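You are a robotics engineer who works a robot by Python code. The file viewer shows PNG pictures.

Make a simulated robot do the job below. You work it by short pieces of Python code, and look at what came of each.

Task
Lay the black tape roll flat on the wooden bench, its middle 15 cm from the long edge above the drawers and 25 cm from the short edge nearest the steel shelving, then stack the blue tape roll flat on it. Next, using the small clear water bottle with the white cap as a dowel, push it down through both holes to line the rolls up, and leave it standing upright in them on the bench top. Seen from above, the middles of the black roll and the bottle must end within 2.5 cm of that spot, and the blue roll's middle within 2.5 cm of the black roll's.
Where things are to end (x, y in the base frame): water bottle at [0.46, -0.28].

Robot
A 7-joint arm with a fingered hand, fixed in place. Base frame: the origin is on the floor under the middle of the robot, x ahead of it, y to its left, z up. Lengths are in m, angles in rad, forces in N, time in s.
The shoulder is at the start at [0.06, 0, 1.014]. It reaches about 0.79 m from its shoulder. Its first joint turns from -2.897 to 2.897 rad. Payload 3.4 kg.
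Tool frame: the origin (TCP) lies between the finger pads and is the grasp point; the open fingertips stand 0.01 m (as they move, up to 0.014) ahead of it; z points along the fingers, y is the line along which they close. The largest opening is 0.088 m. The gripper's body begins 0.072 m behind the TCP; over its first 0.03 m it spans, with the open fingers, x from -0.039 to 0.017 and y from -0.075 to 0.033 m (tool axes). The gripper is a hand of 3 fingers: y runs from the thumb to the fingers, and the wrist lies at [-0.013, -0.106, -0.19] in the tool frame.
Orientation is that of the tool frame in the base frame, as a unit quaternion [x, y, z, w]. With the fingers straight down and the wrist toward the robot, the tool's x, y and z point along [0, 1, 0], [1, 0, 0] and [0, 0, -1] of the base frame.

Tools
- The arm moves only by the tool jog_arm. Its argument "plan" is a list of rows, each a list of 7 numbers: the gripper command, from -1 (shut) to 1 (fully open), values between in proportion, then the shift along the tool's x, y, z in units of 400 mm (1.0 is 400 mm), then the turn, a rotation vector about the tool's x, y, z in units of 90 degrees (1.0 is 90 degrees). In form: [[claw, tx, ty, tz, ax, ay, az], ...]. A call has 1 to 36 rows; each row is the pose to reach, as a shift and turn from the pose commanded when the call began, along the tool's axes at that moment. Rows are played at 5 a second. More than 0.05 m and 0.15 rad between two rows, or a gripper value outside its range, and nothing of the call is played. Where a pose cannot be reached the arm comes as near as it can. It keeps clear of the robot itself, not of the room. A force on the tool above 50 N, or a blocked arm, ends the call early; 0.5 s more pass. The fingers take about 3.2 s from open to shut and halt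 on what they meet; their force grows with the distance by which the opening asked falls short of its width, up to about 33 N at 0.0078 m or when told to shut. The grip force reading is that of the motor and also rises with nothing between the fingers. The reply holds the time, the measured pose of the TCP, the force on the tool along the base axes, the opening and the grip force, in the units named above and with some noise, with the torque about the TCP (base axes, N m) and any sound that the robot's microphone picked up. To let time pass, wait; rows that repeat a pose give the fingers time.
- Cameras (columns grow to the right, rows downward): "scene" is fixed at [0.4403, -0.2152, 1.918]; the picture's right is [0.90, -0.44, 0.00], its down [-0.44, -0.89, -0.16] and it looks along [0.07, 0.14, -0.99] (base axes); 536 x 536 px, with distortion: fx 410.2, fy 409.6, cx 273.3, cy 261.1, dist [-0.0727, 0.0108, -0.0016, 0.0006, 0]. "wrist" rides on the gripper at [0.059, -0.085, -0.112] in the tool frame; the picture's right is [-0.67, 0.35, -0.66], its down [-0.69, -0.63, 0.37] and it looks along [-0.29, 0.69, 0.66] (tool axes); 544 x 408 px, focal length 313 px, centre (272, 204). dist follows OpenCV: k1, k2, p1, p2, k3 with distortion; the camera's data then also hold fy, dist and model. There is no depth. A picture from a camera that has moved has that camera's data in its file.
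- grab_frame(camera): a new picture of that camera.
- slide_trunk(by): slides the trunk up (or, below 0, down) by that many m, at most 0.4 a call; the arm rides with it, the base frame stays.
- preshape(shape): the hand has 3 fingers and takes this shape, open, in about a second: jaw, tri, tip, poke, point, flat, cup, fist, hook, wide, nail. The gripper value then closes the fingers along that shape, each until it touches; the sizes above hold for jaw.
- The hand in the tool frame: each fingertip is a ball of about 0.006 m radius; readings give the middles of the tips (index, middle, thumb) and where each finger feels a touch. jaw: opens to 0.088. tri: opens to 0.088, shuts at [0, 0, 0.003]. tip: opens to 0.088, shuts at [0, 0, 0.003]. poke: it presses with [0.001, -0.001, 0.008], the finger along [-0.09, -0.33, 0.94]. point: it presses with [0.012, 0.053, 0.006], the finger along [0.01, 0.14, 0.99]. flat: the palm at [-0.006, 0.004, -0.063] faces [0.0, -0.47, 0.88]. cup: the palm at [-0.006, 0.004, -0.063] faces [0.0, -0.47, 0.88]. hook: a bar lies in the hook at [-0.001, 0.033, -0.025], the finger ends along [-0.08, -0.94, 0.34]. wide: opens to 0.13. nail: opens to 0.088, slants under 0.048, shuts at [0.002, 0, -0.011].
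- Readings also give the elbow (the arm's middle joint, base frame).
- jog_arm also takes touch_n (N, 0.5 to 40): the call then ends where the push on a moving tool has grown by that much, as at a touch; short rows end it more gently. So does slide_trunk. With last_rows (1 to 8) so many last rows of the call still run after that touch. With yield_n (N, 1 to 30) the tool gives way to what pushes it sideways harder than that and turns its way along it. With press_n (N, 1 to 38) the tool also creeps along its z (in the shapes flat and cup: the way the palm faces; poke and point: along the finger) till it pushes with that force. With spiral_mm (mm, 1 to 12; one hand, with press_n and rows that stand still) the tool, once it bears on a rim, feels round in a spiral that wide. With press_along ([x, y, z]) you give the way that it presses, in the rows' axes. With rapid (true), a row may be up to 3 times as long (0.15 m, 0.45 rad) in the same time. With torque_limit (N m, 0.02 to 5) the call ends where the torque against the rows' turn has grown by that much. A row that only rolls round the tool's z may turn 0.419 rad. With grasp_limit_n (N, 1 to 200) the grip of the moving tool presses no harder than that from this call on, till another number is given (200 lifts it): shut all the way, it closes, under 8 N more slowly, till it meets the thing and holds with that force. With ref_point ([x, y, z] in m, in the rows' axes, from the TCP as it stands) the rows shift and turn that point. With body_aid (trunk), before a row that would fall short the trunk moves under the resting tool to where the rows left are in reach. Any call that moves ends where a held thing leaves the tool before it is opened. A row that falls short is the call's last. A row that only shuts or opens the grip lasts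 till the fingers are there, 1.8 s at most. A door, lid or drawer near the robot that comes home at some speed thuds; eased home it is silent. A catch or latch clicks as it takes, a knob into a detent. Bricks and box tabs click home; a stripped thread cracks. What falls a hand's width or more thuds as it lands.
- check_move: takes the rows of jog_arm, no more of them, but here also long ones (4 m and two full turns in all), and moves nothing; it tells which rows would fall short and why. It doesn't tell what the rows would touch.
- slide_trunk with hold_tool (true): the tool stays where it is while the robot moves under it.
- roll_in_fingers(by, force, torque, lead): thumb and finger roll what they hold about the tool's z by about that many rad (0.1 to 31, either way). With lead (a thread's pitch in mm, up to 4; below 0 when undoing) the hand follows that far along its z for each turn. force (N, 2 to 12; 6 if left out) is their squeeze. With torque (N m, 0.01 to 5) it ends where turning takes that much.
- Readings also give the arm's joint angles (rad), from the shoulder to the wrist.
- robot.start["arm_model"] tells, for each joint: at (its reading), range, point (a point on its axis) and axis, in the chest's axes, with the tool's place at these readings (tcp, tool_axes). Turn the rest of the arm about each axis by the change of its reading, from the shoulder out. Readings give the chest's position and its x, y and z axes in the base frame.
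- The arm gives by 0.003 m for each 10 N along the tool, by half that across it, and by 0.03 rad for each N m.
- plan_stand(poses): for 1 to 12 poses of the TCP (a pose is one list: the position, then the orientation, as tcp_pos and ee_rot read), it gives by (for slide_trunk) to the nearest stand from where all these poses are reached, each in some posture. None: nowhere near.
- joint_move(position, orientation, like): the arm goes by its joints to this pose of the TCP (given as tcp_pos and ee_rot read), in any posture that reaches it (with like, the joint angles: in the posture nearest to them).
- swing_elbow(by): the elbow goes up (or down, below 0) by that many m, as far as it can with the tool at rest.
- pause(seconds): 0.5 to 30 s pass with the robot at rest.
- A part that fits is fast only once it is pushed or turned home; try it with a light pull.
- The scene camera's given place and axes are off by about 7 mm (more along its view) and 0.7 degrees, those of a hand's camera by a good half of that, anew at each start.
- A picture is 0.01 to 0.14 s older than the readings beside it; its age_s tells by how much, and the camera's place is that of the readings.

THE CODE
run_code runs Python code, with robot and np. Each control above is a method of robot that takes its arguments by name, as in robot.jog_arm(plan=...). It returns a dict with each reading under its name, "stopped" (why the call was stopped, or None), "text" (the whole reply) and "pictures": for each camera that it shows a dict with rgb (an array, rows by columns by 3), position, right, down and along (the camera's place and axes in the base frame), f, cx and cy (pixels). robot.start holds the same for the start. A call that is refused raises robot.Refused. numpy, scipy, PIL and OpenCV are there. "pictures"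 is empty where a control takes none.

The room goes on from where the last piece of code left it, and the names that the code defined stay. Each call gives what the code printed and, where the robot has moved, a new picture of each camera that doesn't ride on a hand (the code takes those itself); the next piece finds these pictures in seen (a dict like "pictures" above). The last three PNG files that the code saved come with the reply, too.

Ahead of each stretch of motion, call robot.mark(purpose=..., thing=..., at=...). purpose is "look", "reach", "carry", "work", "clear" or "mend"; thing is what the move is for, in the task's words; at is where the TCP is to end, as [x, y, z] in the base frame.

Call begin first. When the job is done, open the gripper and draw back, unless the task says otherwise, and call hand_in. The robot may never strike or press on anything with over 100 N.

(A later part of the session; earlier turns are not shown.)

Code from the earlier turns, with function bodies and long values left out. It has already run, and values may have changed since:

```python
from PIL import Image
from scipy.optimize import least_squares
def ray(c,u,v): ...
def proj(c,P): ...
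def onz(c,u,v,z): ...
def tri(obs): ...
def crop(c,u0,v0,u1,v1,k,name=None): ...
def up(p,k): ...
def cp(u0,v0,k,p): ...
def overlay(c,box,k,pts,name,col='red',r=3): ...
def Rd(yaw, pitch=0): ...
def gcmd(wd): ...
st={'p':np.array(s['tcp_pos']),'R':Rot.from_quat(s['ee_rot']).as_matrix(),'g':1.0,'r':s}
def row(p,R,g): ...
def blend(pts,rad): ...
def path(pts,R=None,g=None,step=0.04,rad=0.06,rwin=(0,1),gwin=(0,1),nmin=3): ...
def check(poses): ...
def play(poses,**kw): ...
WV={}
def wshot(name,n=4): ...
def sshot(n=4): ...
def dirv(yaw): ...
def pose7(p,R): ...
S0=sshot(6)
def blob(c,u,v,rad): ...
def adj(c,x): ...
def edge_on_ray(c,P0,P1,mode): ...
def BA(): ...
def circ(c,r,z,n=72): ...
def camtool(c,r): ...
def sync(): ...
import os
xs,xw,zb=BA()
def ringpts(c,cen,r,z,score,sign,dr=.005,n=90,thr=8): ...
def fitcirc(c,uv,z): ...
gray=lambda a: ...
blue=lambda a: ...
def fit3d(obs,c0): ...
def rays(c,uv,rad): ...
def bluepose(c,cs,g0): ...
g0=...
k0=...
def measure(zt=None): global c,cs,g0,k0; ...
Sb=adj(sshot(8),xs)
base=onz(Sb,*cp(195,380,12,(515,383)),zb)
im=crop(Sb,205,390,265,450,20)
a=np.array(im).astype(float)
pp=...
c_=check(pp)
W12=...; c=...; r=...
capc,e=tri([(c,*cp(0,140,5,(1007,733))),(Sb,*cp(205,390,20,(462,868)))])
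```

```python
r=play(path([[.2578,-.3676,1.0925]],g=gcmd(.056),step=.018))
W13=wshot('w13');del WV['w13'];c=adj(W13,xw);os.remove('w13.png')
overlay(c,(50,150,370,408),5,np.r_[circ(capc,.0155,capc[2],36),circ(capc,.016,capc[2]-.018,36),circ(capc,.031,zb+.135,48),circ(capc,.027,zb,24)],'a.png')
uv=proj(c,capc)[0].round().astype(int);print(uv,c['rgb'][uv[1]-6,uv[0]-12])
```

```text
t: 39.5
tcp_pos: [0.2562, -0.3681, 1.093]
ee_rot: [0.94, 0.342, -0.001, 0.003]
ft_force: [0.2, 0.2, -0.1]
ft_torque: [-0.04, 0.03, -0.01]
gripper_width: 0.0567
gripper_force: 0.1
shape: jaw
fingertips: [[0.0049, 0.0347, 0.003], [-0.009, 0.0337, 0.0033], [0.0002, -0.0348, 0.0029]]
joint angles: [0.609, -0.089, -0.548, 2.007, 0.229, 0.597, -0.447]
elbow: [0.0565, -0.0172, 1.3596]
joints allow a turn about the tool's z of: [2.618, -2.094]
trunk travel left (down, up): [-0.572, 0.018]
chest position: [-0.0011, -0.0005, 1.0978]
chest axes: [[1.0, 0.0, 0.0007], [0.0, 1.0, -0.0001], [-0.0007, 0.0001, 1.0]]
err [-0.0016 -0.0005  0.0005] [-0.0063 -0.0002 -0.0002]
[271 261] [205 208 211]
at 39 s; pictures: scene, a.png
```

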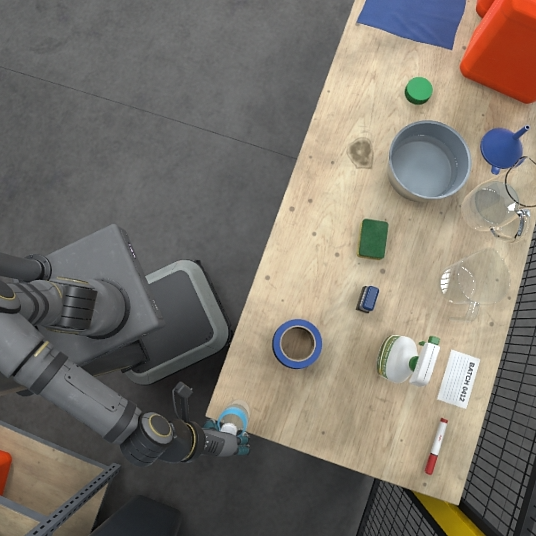

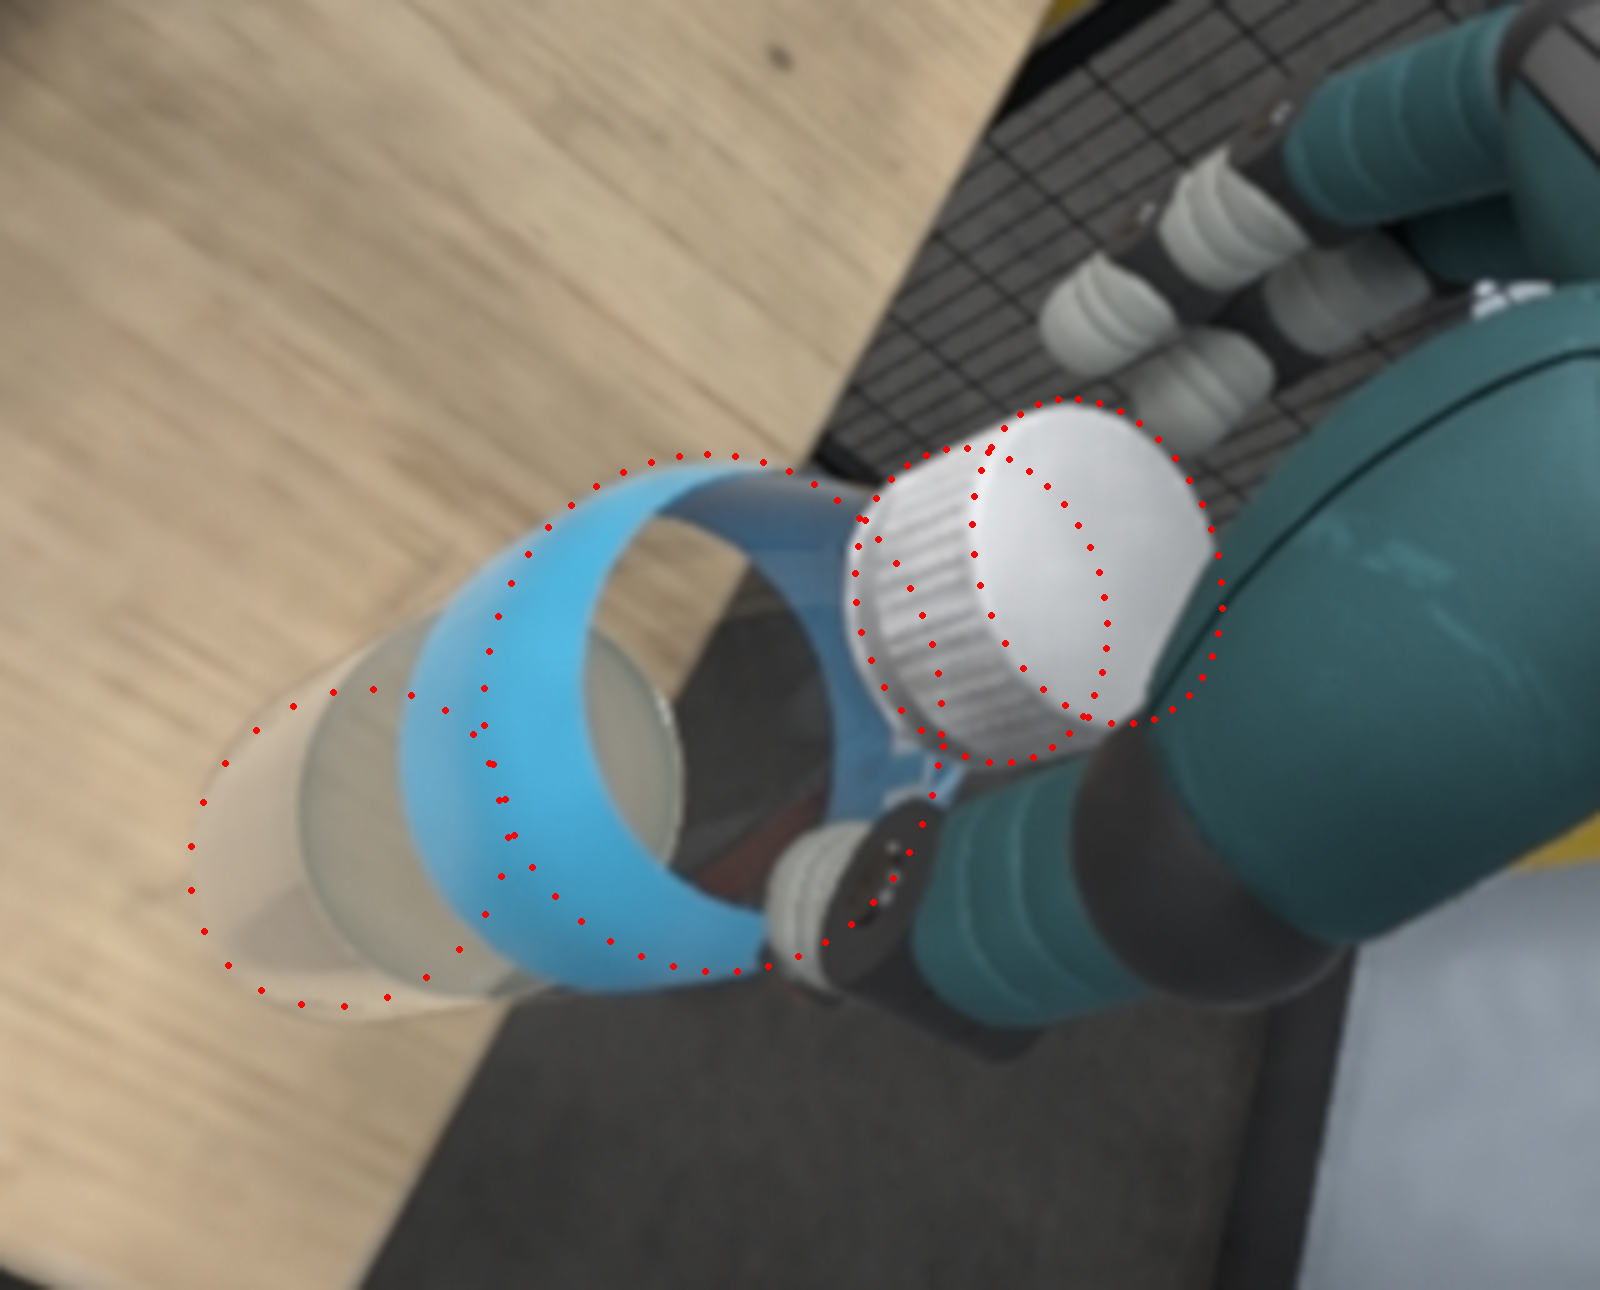

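```python
r=play([(st['p'],st['R'],-1.0)],grasp_limit_n=15)
W14=wshot('w14');del WV['w14'];c=adj(W14,xw);os.remove('w14.png');r14=r
overlay(c,(50,150,370,408),5,np.r_[circ(capc,.0155,capc[2],36),circ(capc,.016,capc[2]-.018,36),circ(capc,.031,zb+.135,48),circ(capc,.027,zb,24)],'a.png')
```

```text
t: 41.7
tcp_pos: [0.2564, -0.368, 1.093]
ee_rot: [0.94, 0.342, -0.001, 0.003]
ft_force: [1.2, 0.5, 0.0]
mean force: [-0.01, -0.36, 0.11]
ft_torque: [-0.04, -0.01, 0.03]
gripper_width: 0.0216
gripper_force: 15.1
shape: jaw
fingertips: [[0.0055, 0.0145, 0.0029], [-0.0103, 0.0171, 0.0023], [-0.0002, -0.0212, 0.0035]]
touch: [[0.0058, 0.0118, 0.0029], [-0.0086, 0.0129, 0.0019], [0.0001, -0.0179, 0.0031]]
joint angles: [0.609, -0.089, -0.546, 2.007, 0.229, 0.597, -0.445]
elbow: [0.0565, -0.0172, 1.3596]
joints allow a turn about the tool's z of: [2.618, -2.094]
trunk travel left (down, up): [-0.572, 0.018]
chest position: [-0.0011, -0.0005, 1.0978]
chest axes: [[1.0, 0.0, 0.0007], [0.0, 1.0, -0.0001], [-0.0007, 0.0001, 1.0]]
err [-0.0014 -0.0004  0.0005] [-0.0063 -0.0002 -0.0002]
at 42 s; pictures: scene, a.png
```

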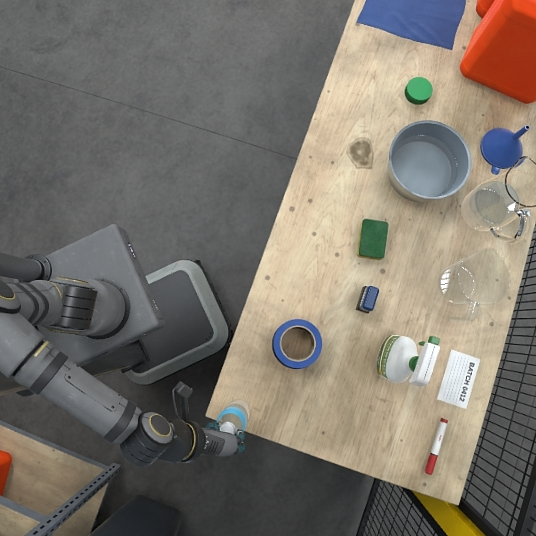

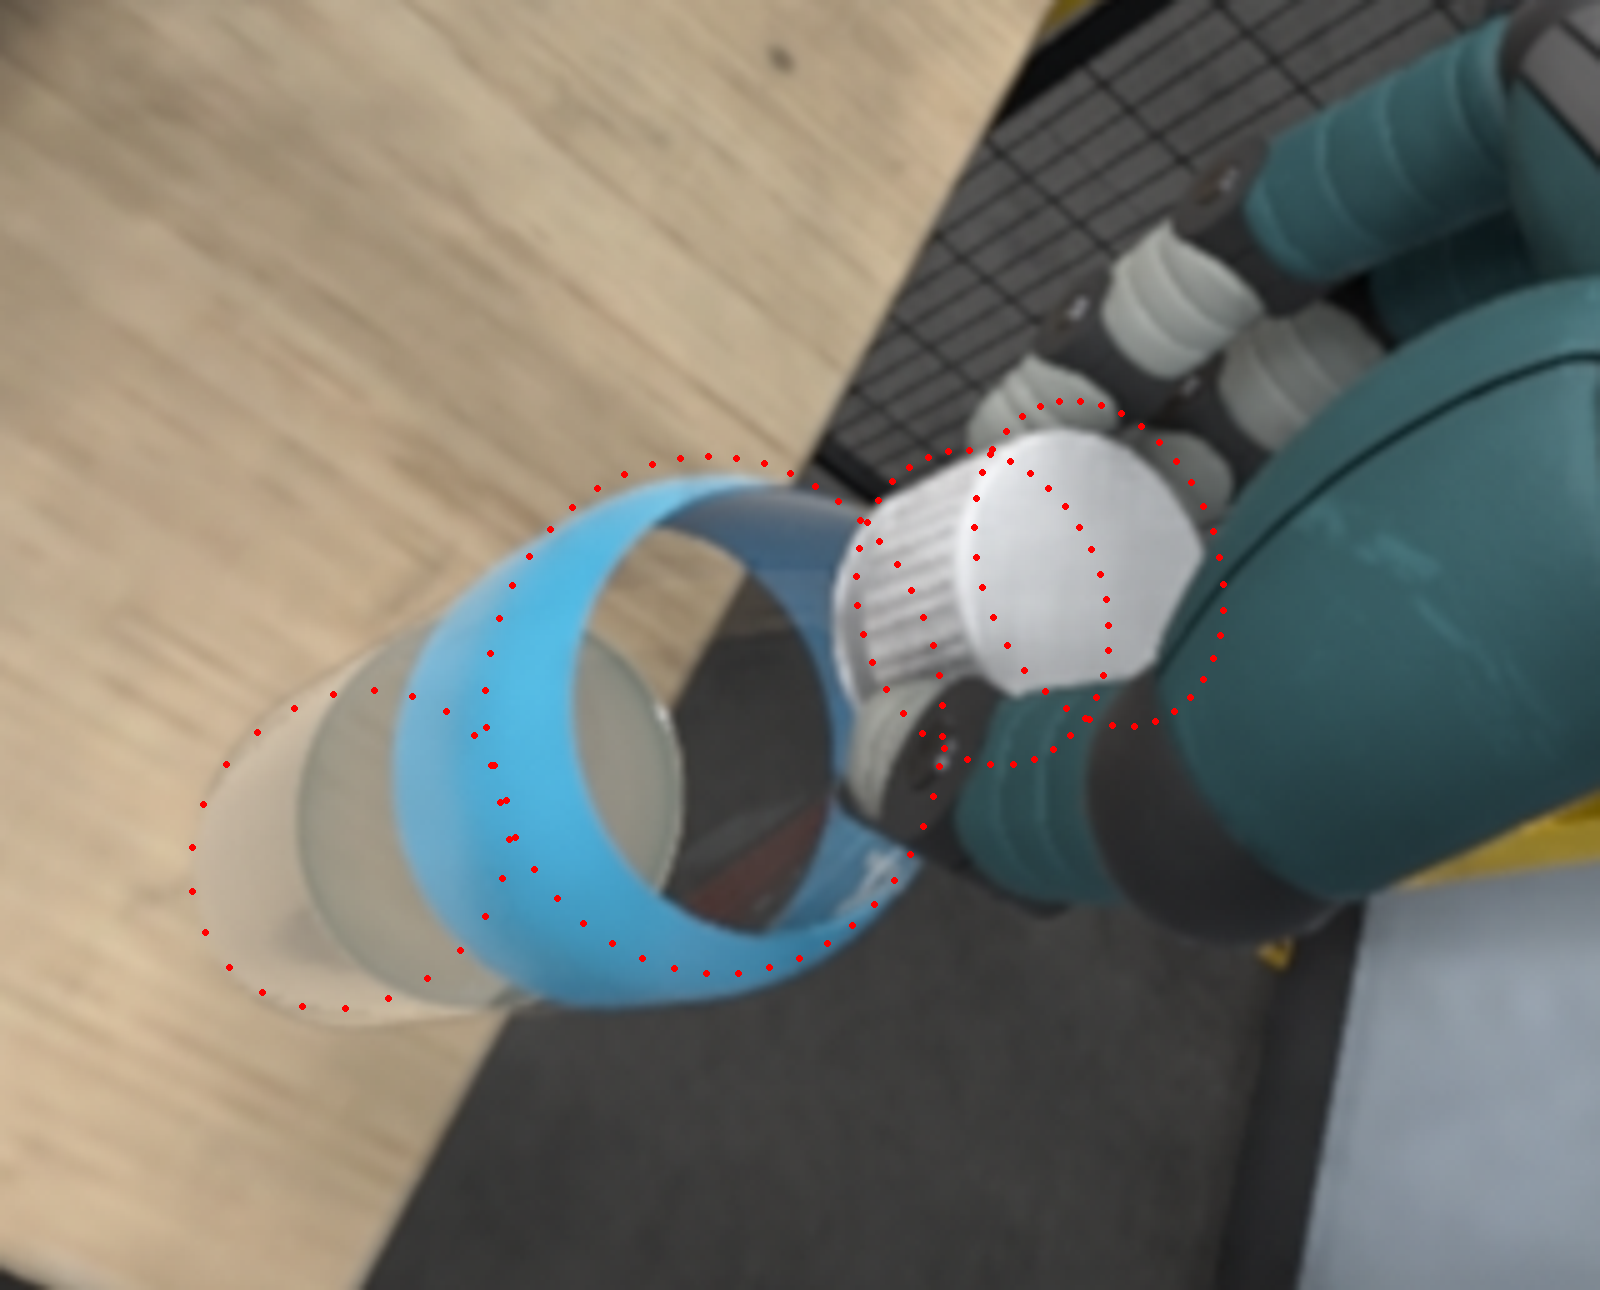

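```python
H=np.array([.4577,-.2796,0]);PT=H+[.001,-.001,0]
pp=path([st['p']+[0,0,.112],PT+[0,0,1.2045],PT+[0,0,1.181]],step=.03,rad=.05)
c_=check(pp);print(len(pp))
if 'every row is in reach' in c_['text']:
    robot.mark(purpose='carry',thing='water bottle',at=[PT[0],PT[1],1.181])
    r=play(pp)
    W15=wshot('w15');del WV['w15'];c=adj(W15,xw);cs=adj(sshot(),xs)
    dz=r['tcp_pos'][2]-1.093
    overlay(c,(20,150,340,408),5,np.r_[circ(H,.0155,capc[2]+dz,36),circ(H,.031,zb+.135+dz,48),circ(H,.027,zb+dz,24),circ([.4589,-.2783],.0412,.969,72)],'b.png')
    crop(cs,255,300,340,385,12,'a.png')
```

```text
every row is in reach
fingertips at the last pose, as now bent (base frame): [[0.473, -0.288, 1.178], [0.462, -0.3, 1.178], [0.446, -0.264, 1.178]]
17
t: 45.8
tcp_pos: [0.4599, -0.2809, 1.1826]
ee_rot: [0.94, 0.342, -0.001, 0.003]
ft_force: [0.3, -0.2, -1.2]
ft_torque: [0.02, -0.01, 0.02]
gripper_width: 0.0209
gripper_force: 15.5
shape: jaw
fingertips: [[0.0055, 0.0145, 0.0029], [-0.0083, 0.0164, 0.0039], [-0.0002, -0.0212, 0.0035]]
touch: [[0.0041, 0.0121, 0.0045], [-0.0081, 0.0133, 0.0038], [-0.0006, -0.0174, 0.0027]]
joint angles: [0.377, 0.145, -0.22, 1.473, -0.183, 0.908, 0.354]
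elbow: [0.1227, -0.0322, 1.3517]
joints allow a turn about the tool's z of: [1.396, -1.745]
trunk travel left (down, up): [-0.572, 0.018]
chest position: [-0.0006, -0.0005, 1.0978]
chest axes: [[1.0, 0.0, 0.0003], [0.0, 1.0, -0.0001], [-0.0003, 0.0001, 1.0]]
err [ 0.0012 -0.0003  0.0016] [-0.0063 -0.0002 -0.0002]
at 46 s; pictures: scene, w15.png, b.png, a.png
```

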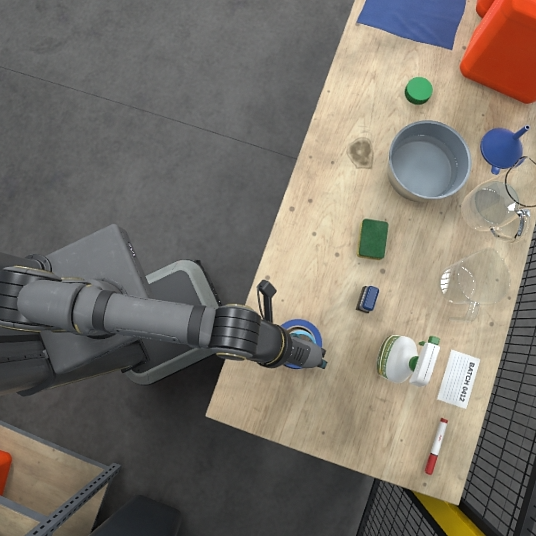

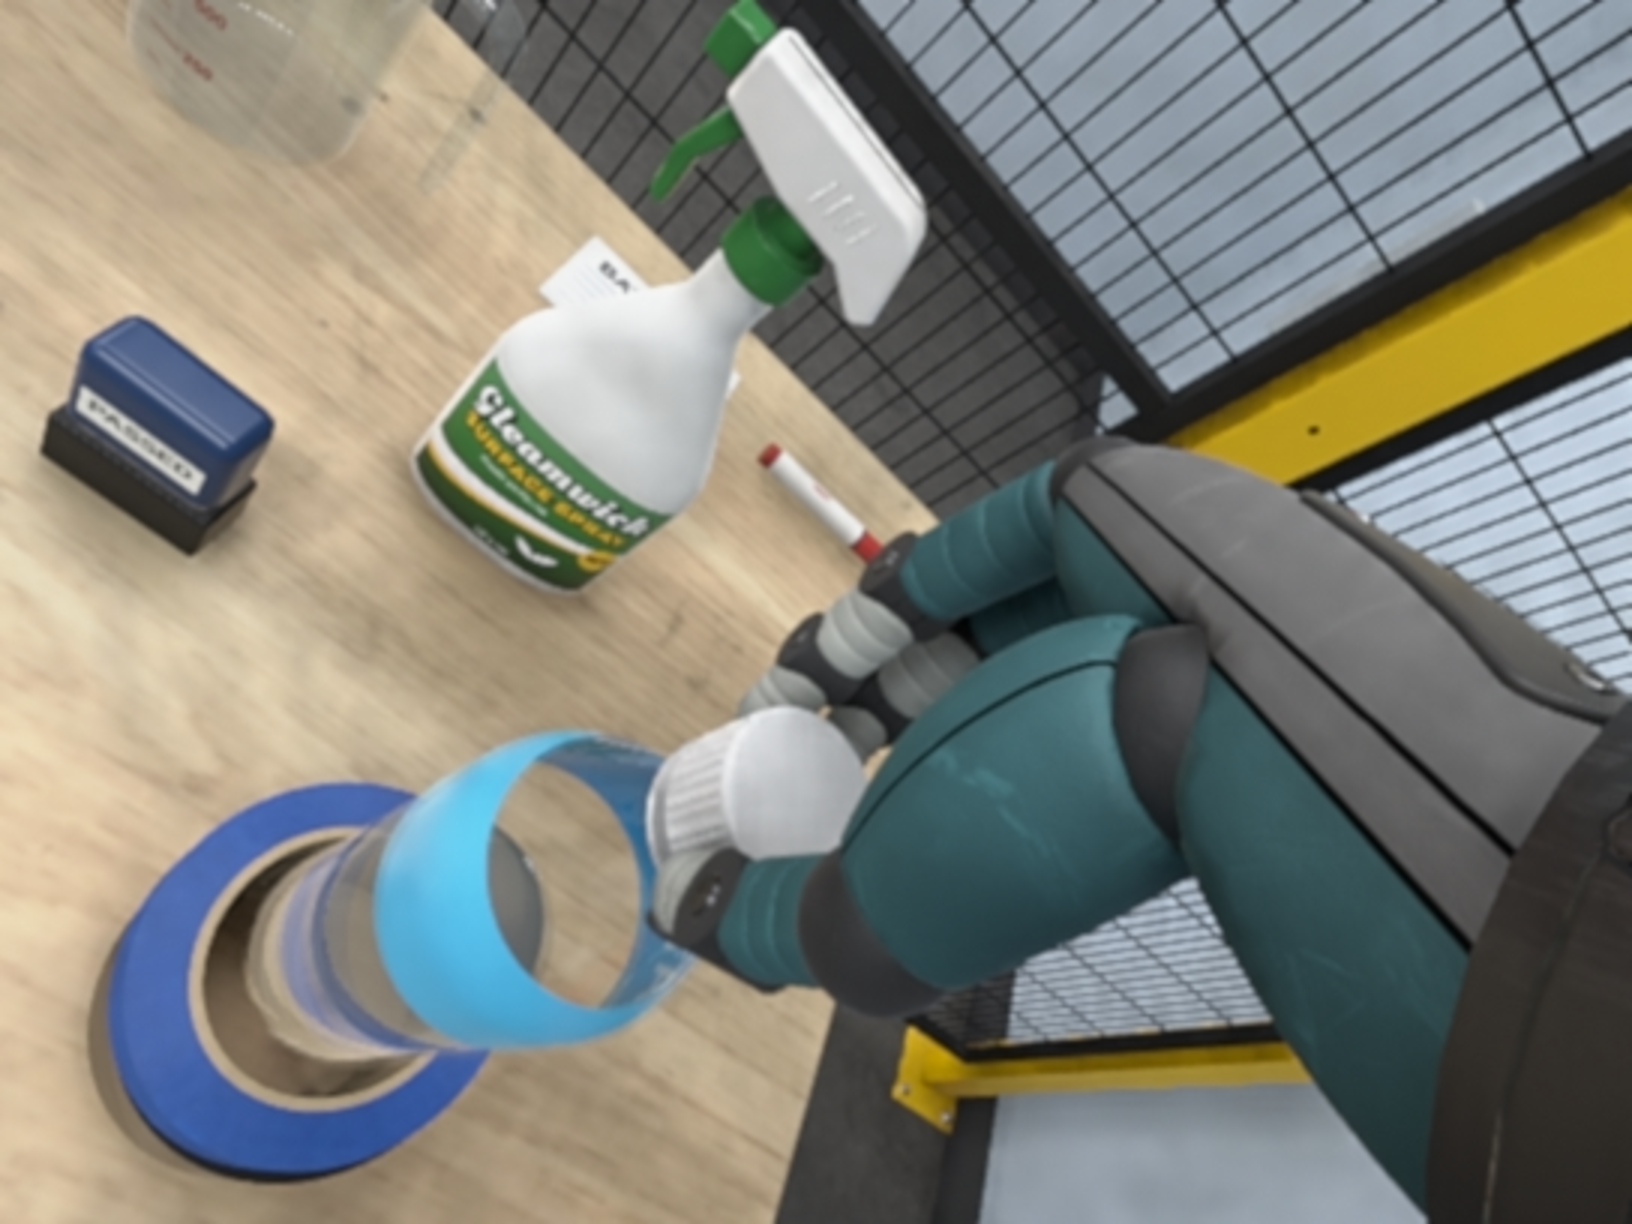

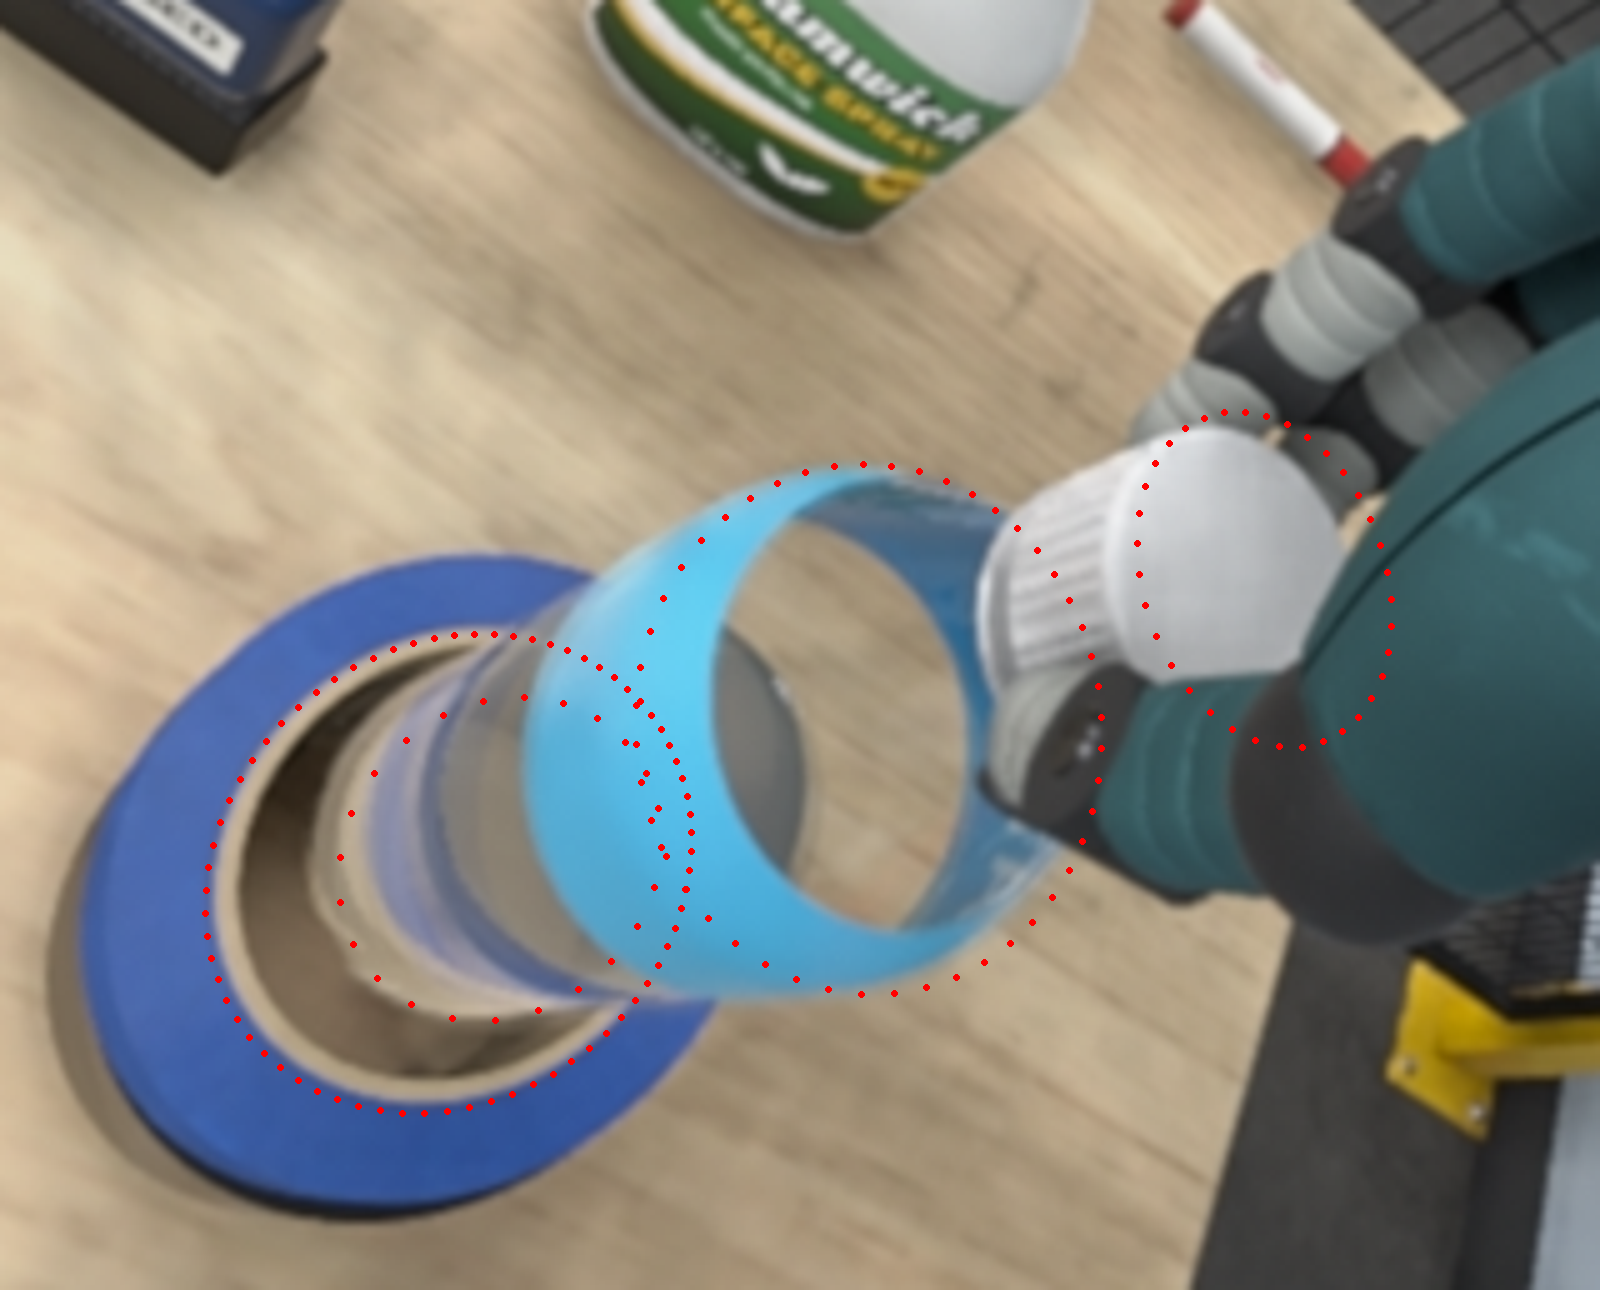

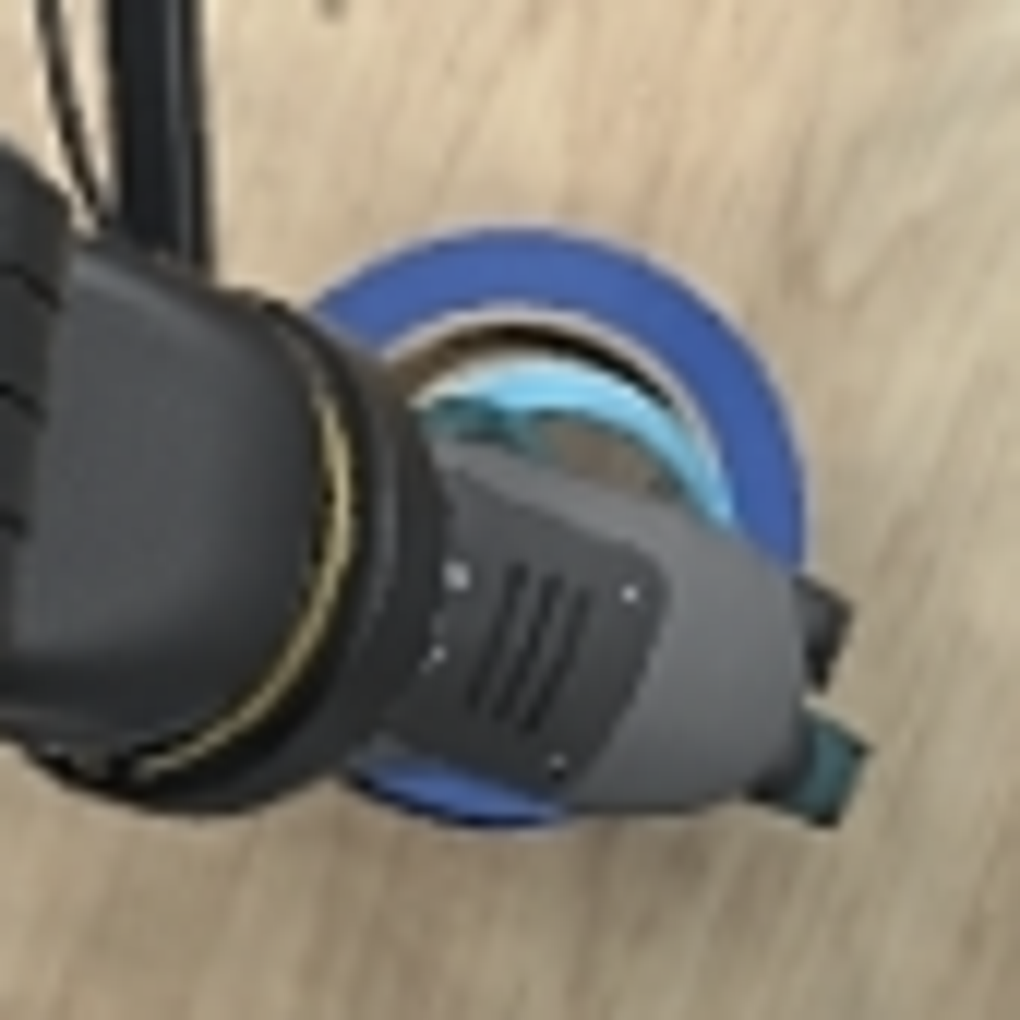

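```python
c13=adj(W13,xw)
def fixr(c,uv,z,rad,x0):
    P=np.array([onz(c,*p,z)[:2] for p in uv]);o=least_squares(lambda x:(np.linalg.norm(P-x,axis=1)-rad)*1000,x0[:2],loss='soft_l1');return o.x.round(4),o.fun.round(1)
a=[cp(50,150,5,p) for p in [(190,860),(205,950),(260,1000),(340,1020),(205,790),(260,715)]]
b=[cp(20,150,5,p) for p in [(310,840),(312,890),(345,970),(400,1005),(470,1022),(325,770),(350,715),(400,670)]]
for rad in (.028,.029,.030): print(rad,fixr(c13,a,zb+.008,rad,capc),fixr(c,b,zb+.008+dz,rad,H))
print('blue',fitcirc(c,ringpts(c,[.4589,-.2783],.0412,.969,blue,1,thr=20),.969))
print('black',fitcirc(c,ringpts(c,k0,.057,zb,lambda a:a[...,0],1,dr=.004,thr=20),zb))
# label's upper edge
for cam,cen,z in((c13,capc,zb+.145),(c,H,zb+.145+dz)):
    print('label',fitcirc(cam,ringpts(cam,cen,.029,z,lambda a:a[...,1]-a[...,0],1,dr=.007,thr=25),z))
crop(c,60,250,190,380,10,'a.png')
```

```text
0.028 (array([ 0.2567, -0.3662]), array([-0.7,  0.3,  0. ,  0.3, -0.1,  0.8])) (array([ 0.4622, -0.2739]), array([-1.2, -1.1,  0.3,  0.6,  2. , -0.1,  2.1,  3.3]))
0.029 (array([ 0.2569, -0.3675]), array([-0.4,  0.5,  0.1, -0.2, -0.2,  0.2])) (array([ 0.4623, -0.2751]), array([-1.1, -0.9,  0.4,  0.4,  1.5, -0.3,  1.6,  2.5]))
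0.03 (array([ 0.2569, -0.3687]), array([-0.2,  0.8,  0.1, -0.6, -0.1, -0.2])) (array([ 0.4625, -0.2763]), array([-1. , -0.7,  0.5,  0.3,  1. , -0.4,  1.2,  1.8]))
blue (array([ 0.4601, -0.2796,  0.0412]), 61, np.float64(0.0001))
black (array([ 0.4564, -0.2813,  0.0569]), 42, np.float64(0.0002))
label (array([ 0.2569, -0.3686,  0.0254]), 45, np.float64(0.0001))
label (array([ 0.4582, -0.2786,  0.026 ]), 49, np.float64(0.0001))
at 46 s; pictures: a.png
```

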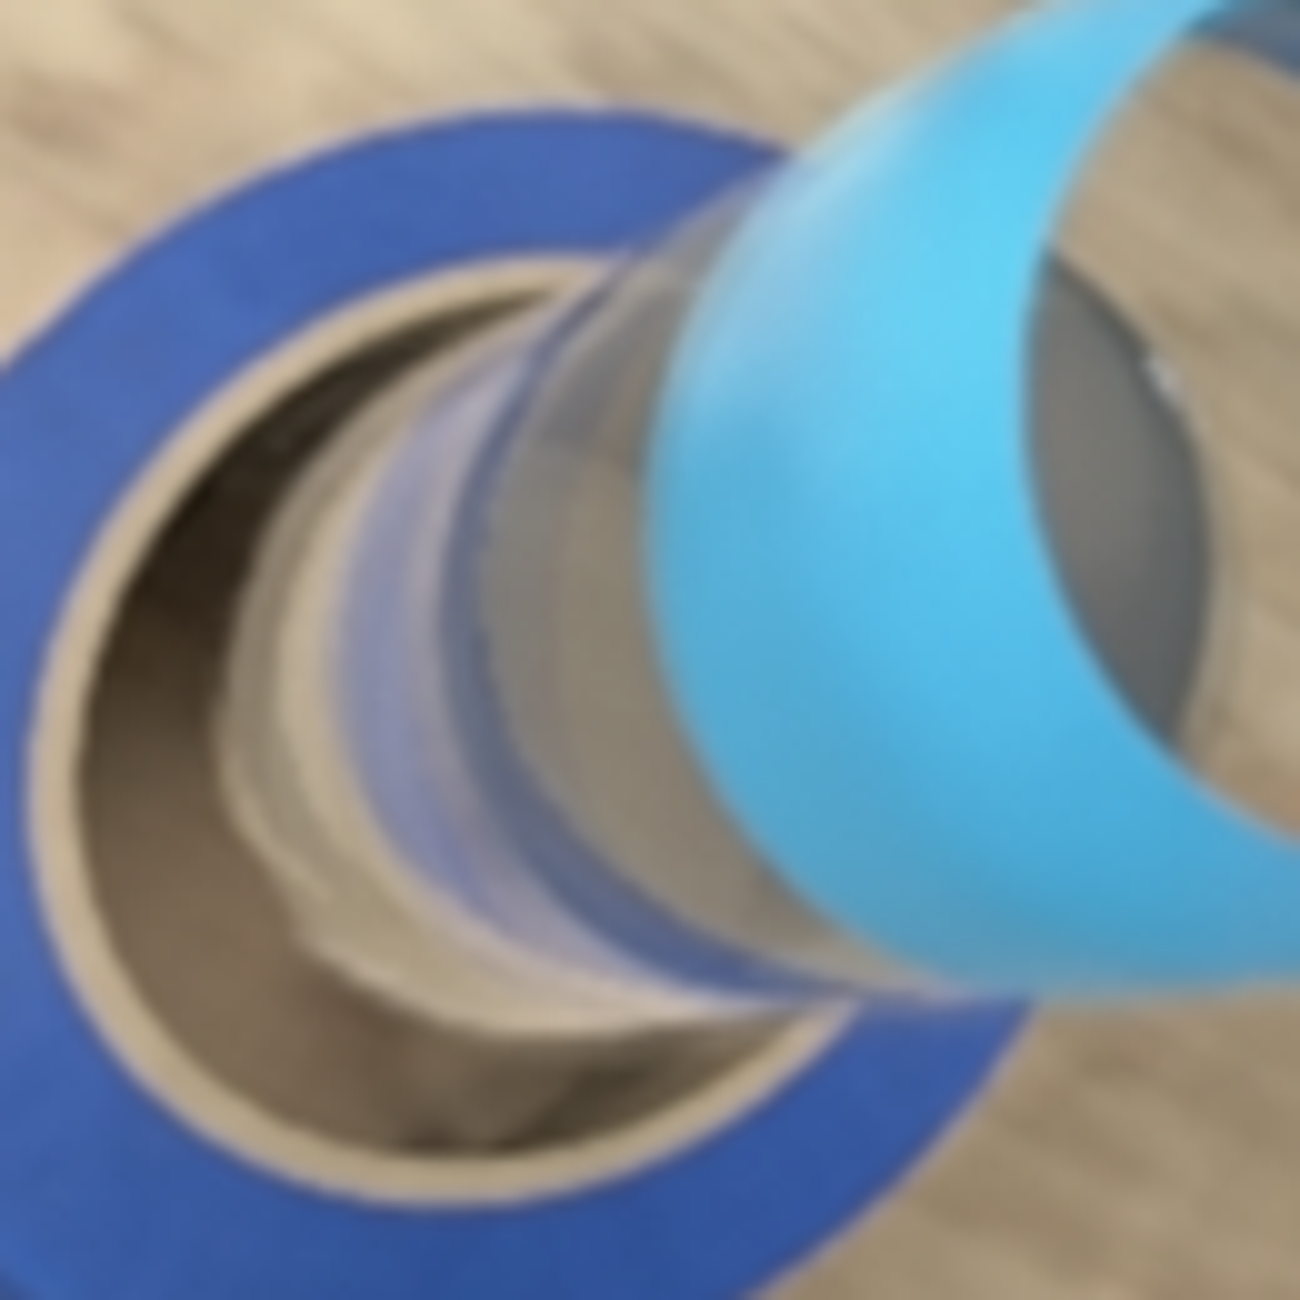

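```python
p1=st['p']+[-.0025,-.0038,0]
robot.mark(purpose='work',thing='water bottle',at=[p1[0],p1[1],1.092])
pp=[(st['p']+[-.0012,-.0018,-.002],st['R'],-1.0)]+[(np.r_[p1[:2],z],st['R'],-1.0) for z in [*np.arange(1.176,1.0995,-.0047),1.097,1.0945,1.0925,1.091]]
r=play(pp,touch_n=4.5)
W16=wshot('w16');del WV['w16'];c=adj(W16,xw);cs=adj(sshot(),xs)
crop(cs,255,300,340,385,12,'a.png')
print('blue',fitcirc(c,ringpts(c,[.4589,-.2783],.0412,.969,blue,1,thr=20),.969))
print('black',fitcirc(c,ringpts(c,k0,.057,zb,lambda a:a[...,0],1,dr=.004,thr=20),zb))
z=zb+.145;print('label',fitcirc(c,ringpts(c,H,.027,z,lambda a:a[...,1]-a[...,0],1,dr=.007,thr=25),z))
```

```text
t: 51.2
tcp_pos: [0.4558, -0.2836, 1.0936]
ee_rot: [0.94, 0.342, -0.001, 0.003]
ft_force: [0.7, 0.9, 2.8]
ft_torque: [-0.01, 0.01, 0.01]
gripper_width: 0.0208
gripper_force: 15.2
shape: jaw
fingertips: [[0.0049, 0.0158, 0.0036], [-0.0083, 0.0164, 0.0039], [0.001, -0.0199, 0.0038]]
touch: [[0.0034, 0.0125, 0.0031], [-0.008, 0.0137, 0.0038], [0.0001, -0.0167, 0.0026]]
joint angles: [0.372, 0.171, -0.236, 1.73, -0.225, 0.63, 0.421]
elbow: [0.132, -0.0343, 1.352]
joints allow a turn about the tool's z of: [1.745, -2.094]
trunk travel left (down, up): [-0.572, 0.018]
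chest position: [-0.0008, -0.0003, 1.0979]
chest axes: [[1.0, 0.0, 0.0005], [0.0, 1.0, -0.0003], [-0.0005, 0.0003, 1.0]]
err [-0.0004  0.0008  0.0026] [-0.0063 -0.0002 -0.0002]
blue (array([ 0.4602, -0.2801,  0.0411]), 82, np.float64(0.0001))
black (array([ 0.4566, -0.2818,  0.0568]), 40, np.float64(0.0001))
label (array([ 0.4553, -0.2842,  0.0255]), 39, np.float64(0.0001))
at 51 s; pictures: scene, w16.png, a.png
```

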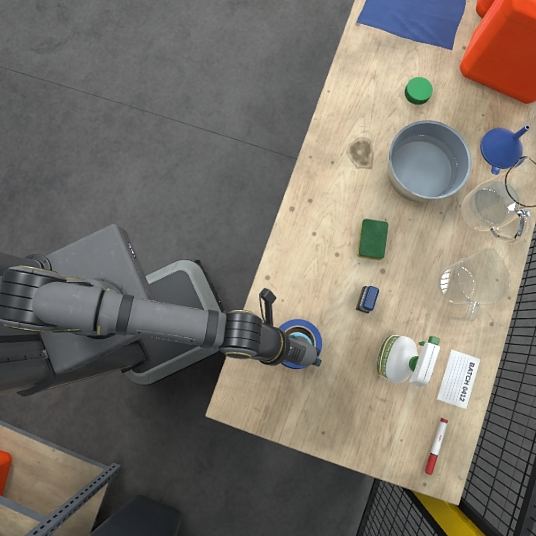

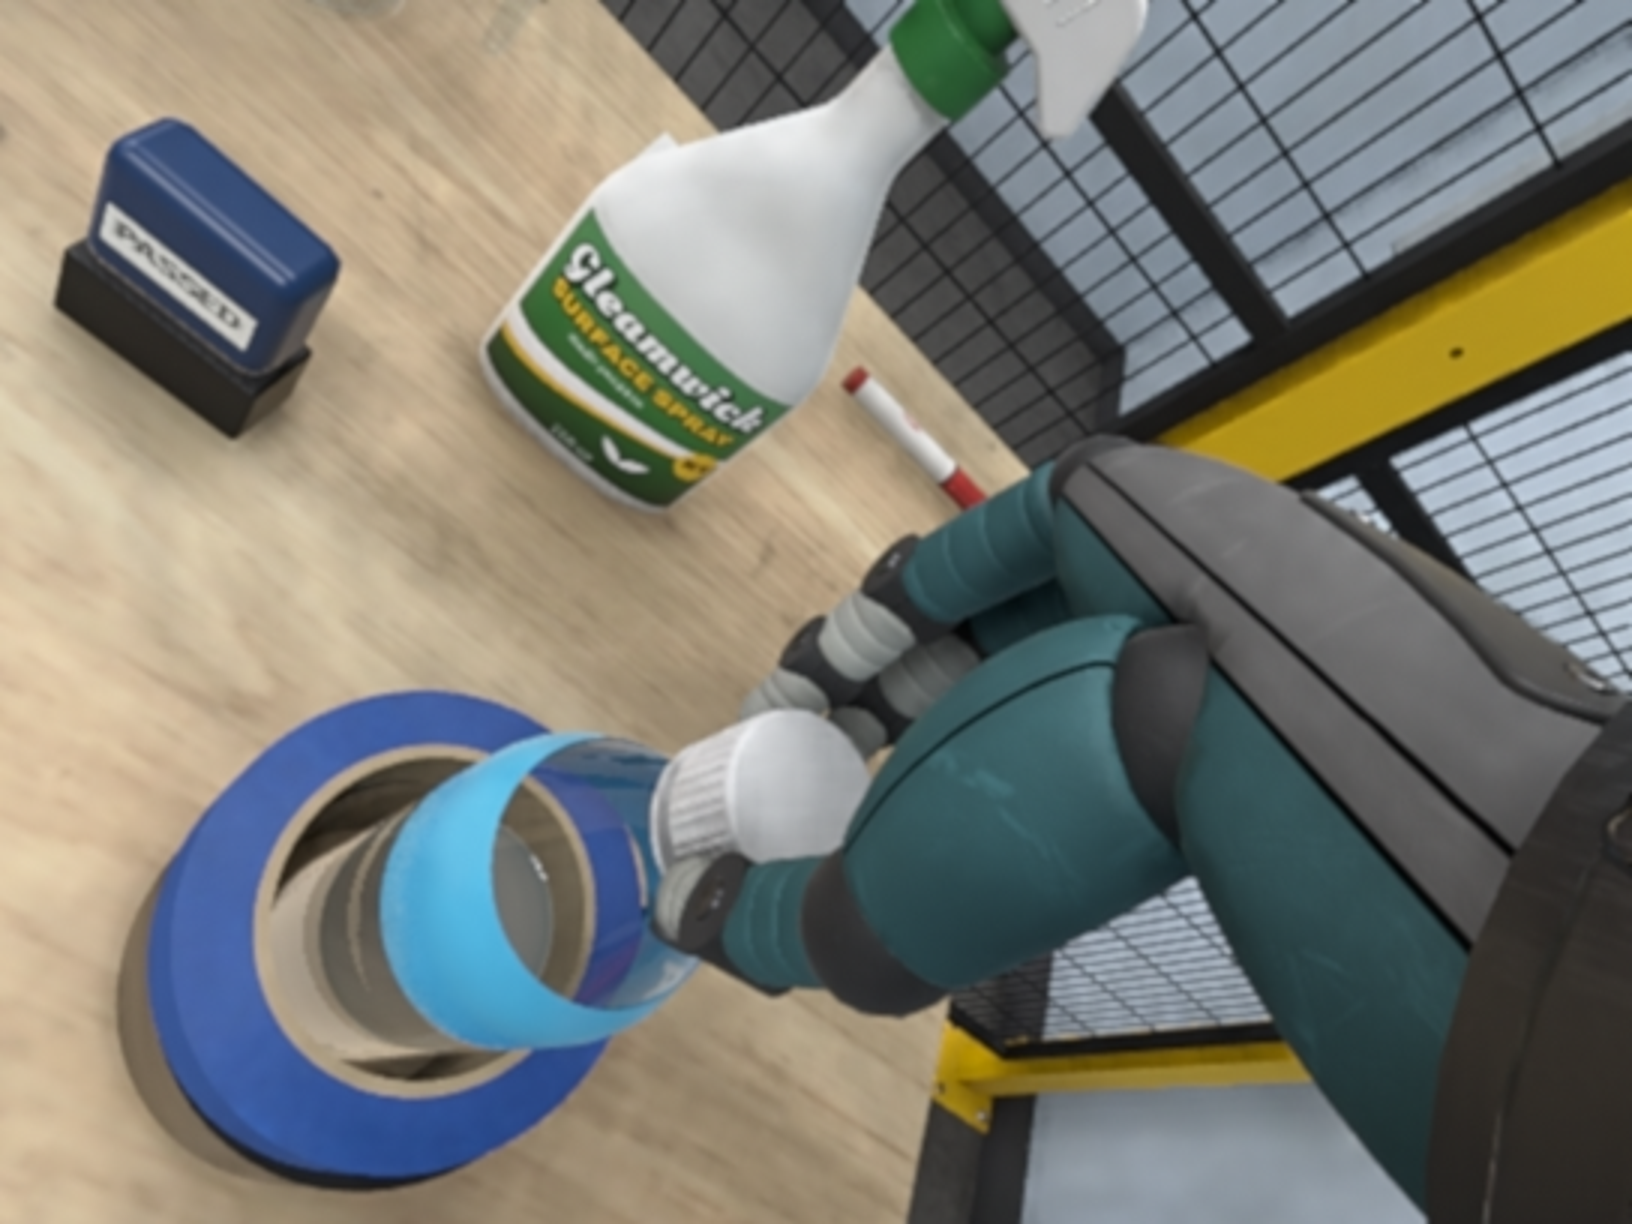

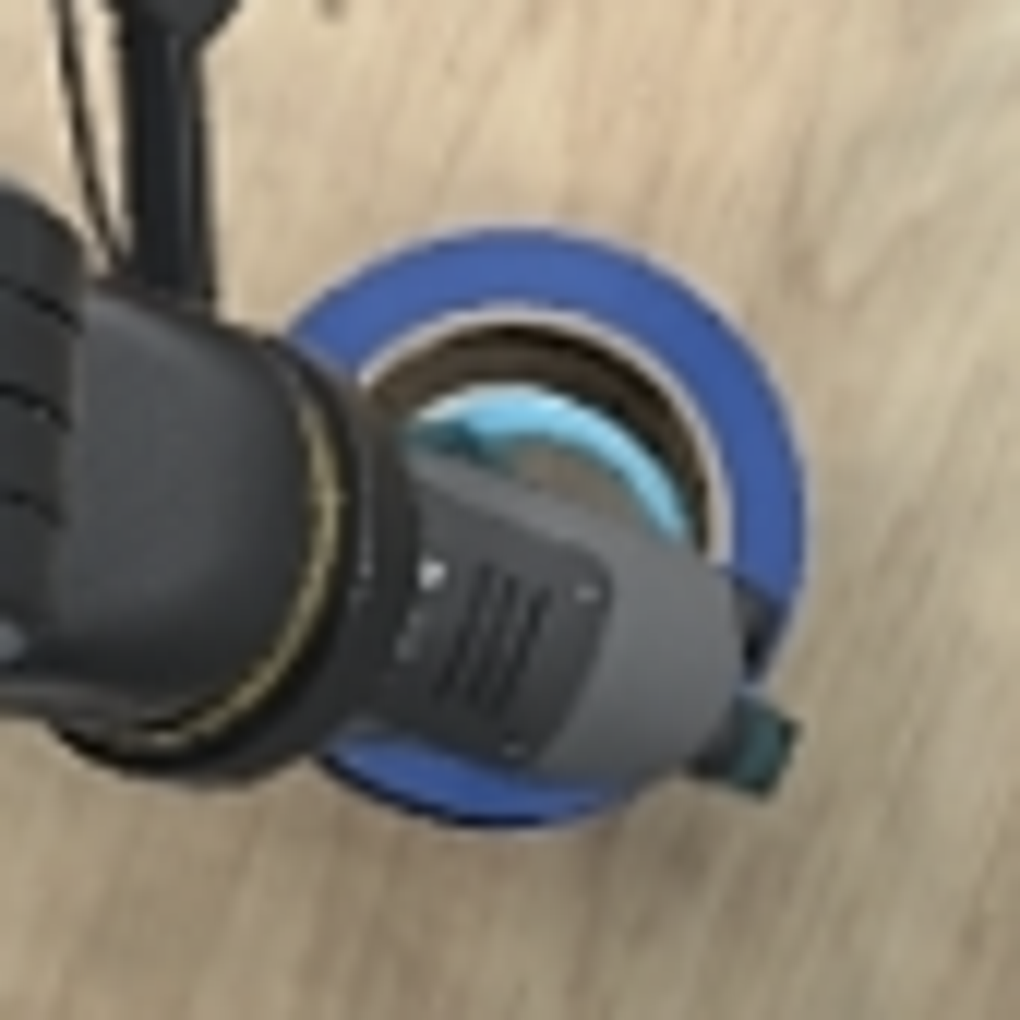

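```python
end=np.array([.36,-.17,1.2])
robot.mark(purpose='clear',thing='water bottle',at=end.tolist())
r=play([(st['p'],st['R'],gcmd(.066))])
pp=path([st['p']+[0,0,.085],end],Rd(-38),1.0,step=.035,rad=.04,rwin=(.3,1),gwin=(0,.5))
c_=check(pp)
if 'every row is in reach' in c_['text'] and r['gripper_width']>.05:
    r=play(pp)
    W17=wshot('w17');del WV['w17'];c=adj(W17,xw);SF=sshot(6);cs=adj(SF,xs)
    crop(cs,255,300,340,385,12,'a.png')
    print('blue',fitcirc(cs,ringpts(cs,[.4589,-.2783],.056,.969,blue,-1,thr=15),.969))
    print('black',fitcirc(c,ringpts(c,k0,.057,zb,lambda a:a[...,0],1,dr=.004,thr=20),zb))
    print('cap',fitcirc(cs,ringpts(cs,[.457,-.281],.0155,capc[2],gray,-1,dr=.006,thr=10),capc[2]))
    Image.fromarray(np.clip(np.abs(SF['rgb'].astype(int)-S0['rgb'])*3,0,255).astype(np.uint8)).resize((1072,1072)).save('b.png')
```

```text
t: 52.6
tcp_pos: [0.4563, -0.2842, 1.0921]
ee_rot: [0.94, 0.342, -0.002, 0.002]
ft_force: [-0.8, 0.2, 0.8]
mean force: [0.26, 0.33, 0.89]
ft_torque: [0.0, -0.03, -0.03]
gripper_width: 0.069
gripper_force: 0.0
shape: jaw
fingertips: [[0.0049, 0.0389, 0.0036], [-0.0102, 0.0378, 0.0037], [-0.0001, -0.04, 0.003]]
joint angles: [0.372, 0.171, -0.236, 1.731, -0.225, 0.63, 0.421]
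elbow: [0.132, -0.0343, 1.352]
joints allow a turn about the tool's z of: [1.745, -2.094]
trunk travel left (down, up): [-0.572, 0.018]
chest position: [-0.0007, -0.0004, 1.0978]
chest axes: [[1.0, 0.0, 0.0004], [0.0, 1.0, -0.0002], [-0.0004, 0.0002, 1.0]]
err [0.0001 0.0002 0.0011] [-0.0051  0.0024 -0.0002]
every row is in reach
fingertips at the last pose, as now bent (base frame): [[0.394, -0.19, 1.197], [0.384, -0.201, 1.197], [0.329, -0.145, 1.198]]
t: 55.1
tcp_pos: [0.3612, -0.17, 1.2013]
ee_rot: [0.899, 0.439, -0.001, 0.002]
ft_force: [0.2, 0.8, -0.5]
ft_torque: [-0.01, -0.01, -0.01]
gripper_width: 0.0869
gripper_force: 0.1
shape: jaw
fingertips: [[0.0049, 0.0475, 0.0026], [-0.009, 0.0505, 0.0032], [0.0004, -0.0513, 0.0012]]
joint angles: [0.372, -0.405, -0.089, 1.962, -0.192, 0.953, 0.257]
elbow: [-0.0088, 0.0228, 1.3537]
joints allow a turn about the tool's z of: [1.745, -1.92]
trunk travel left (down, up): [-0.572, 0.018]
chest position: [-0.0002, 0.0013, 1.0989]
chest axes: [[1.0, 0.0, 0.0007], [0.0, 1.0, -0.0004], [-0.0007, 0.0004, 1.0]]
err [0.0012 0.     0.0013] [-0.0045  0.      0.0009]
blue (array([ 0.4581, -0.2785,  0.0562]), 90, np.float64(0.0001))
black (array([ 0.4558, -0.2807,  0.0575]), 46, np.float64(0.0001))
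cap (array([ 0.4566, -0.2828,  0.016 ]), 90, np.float64(0.0001))
at 55 s; pictures: scene, w17.png, a.png, b.png
```

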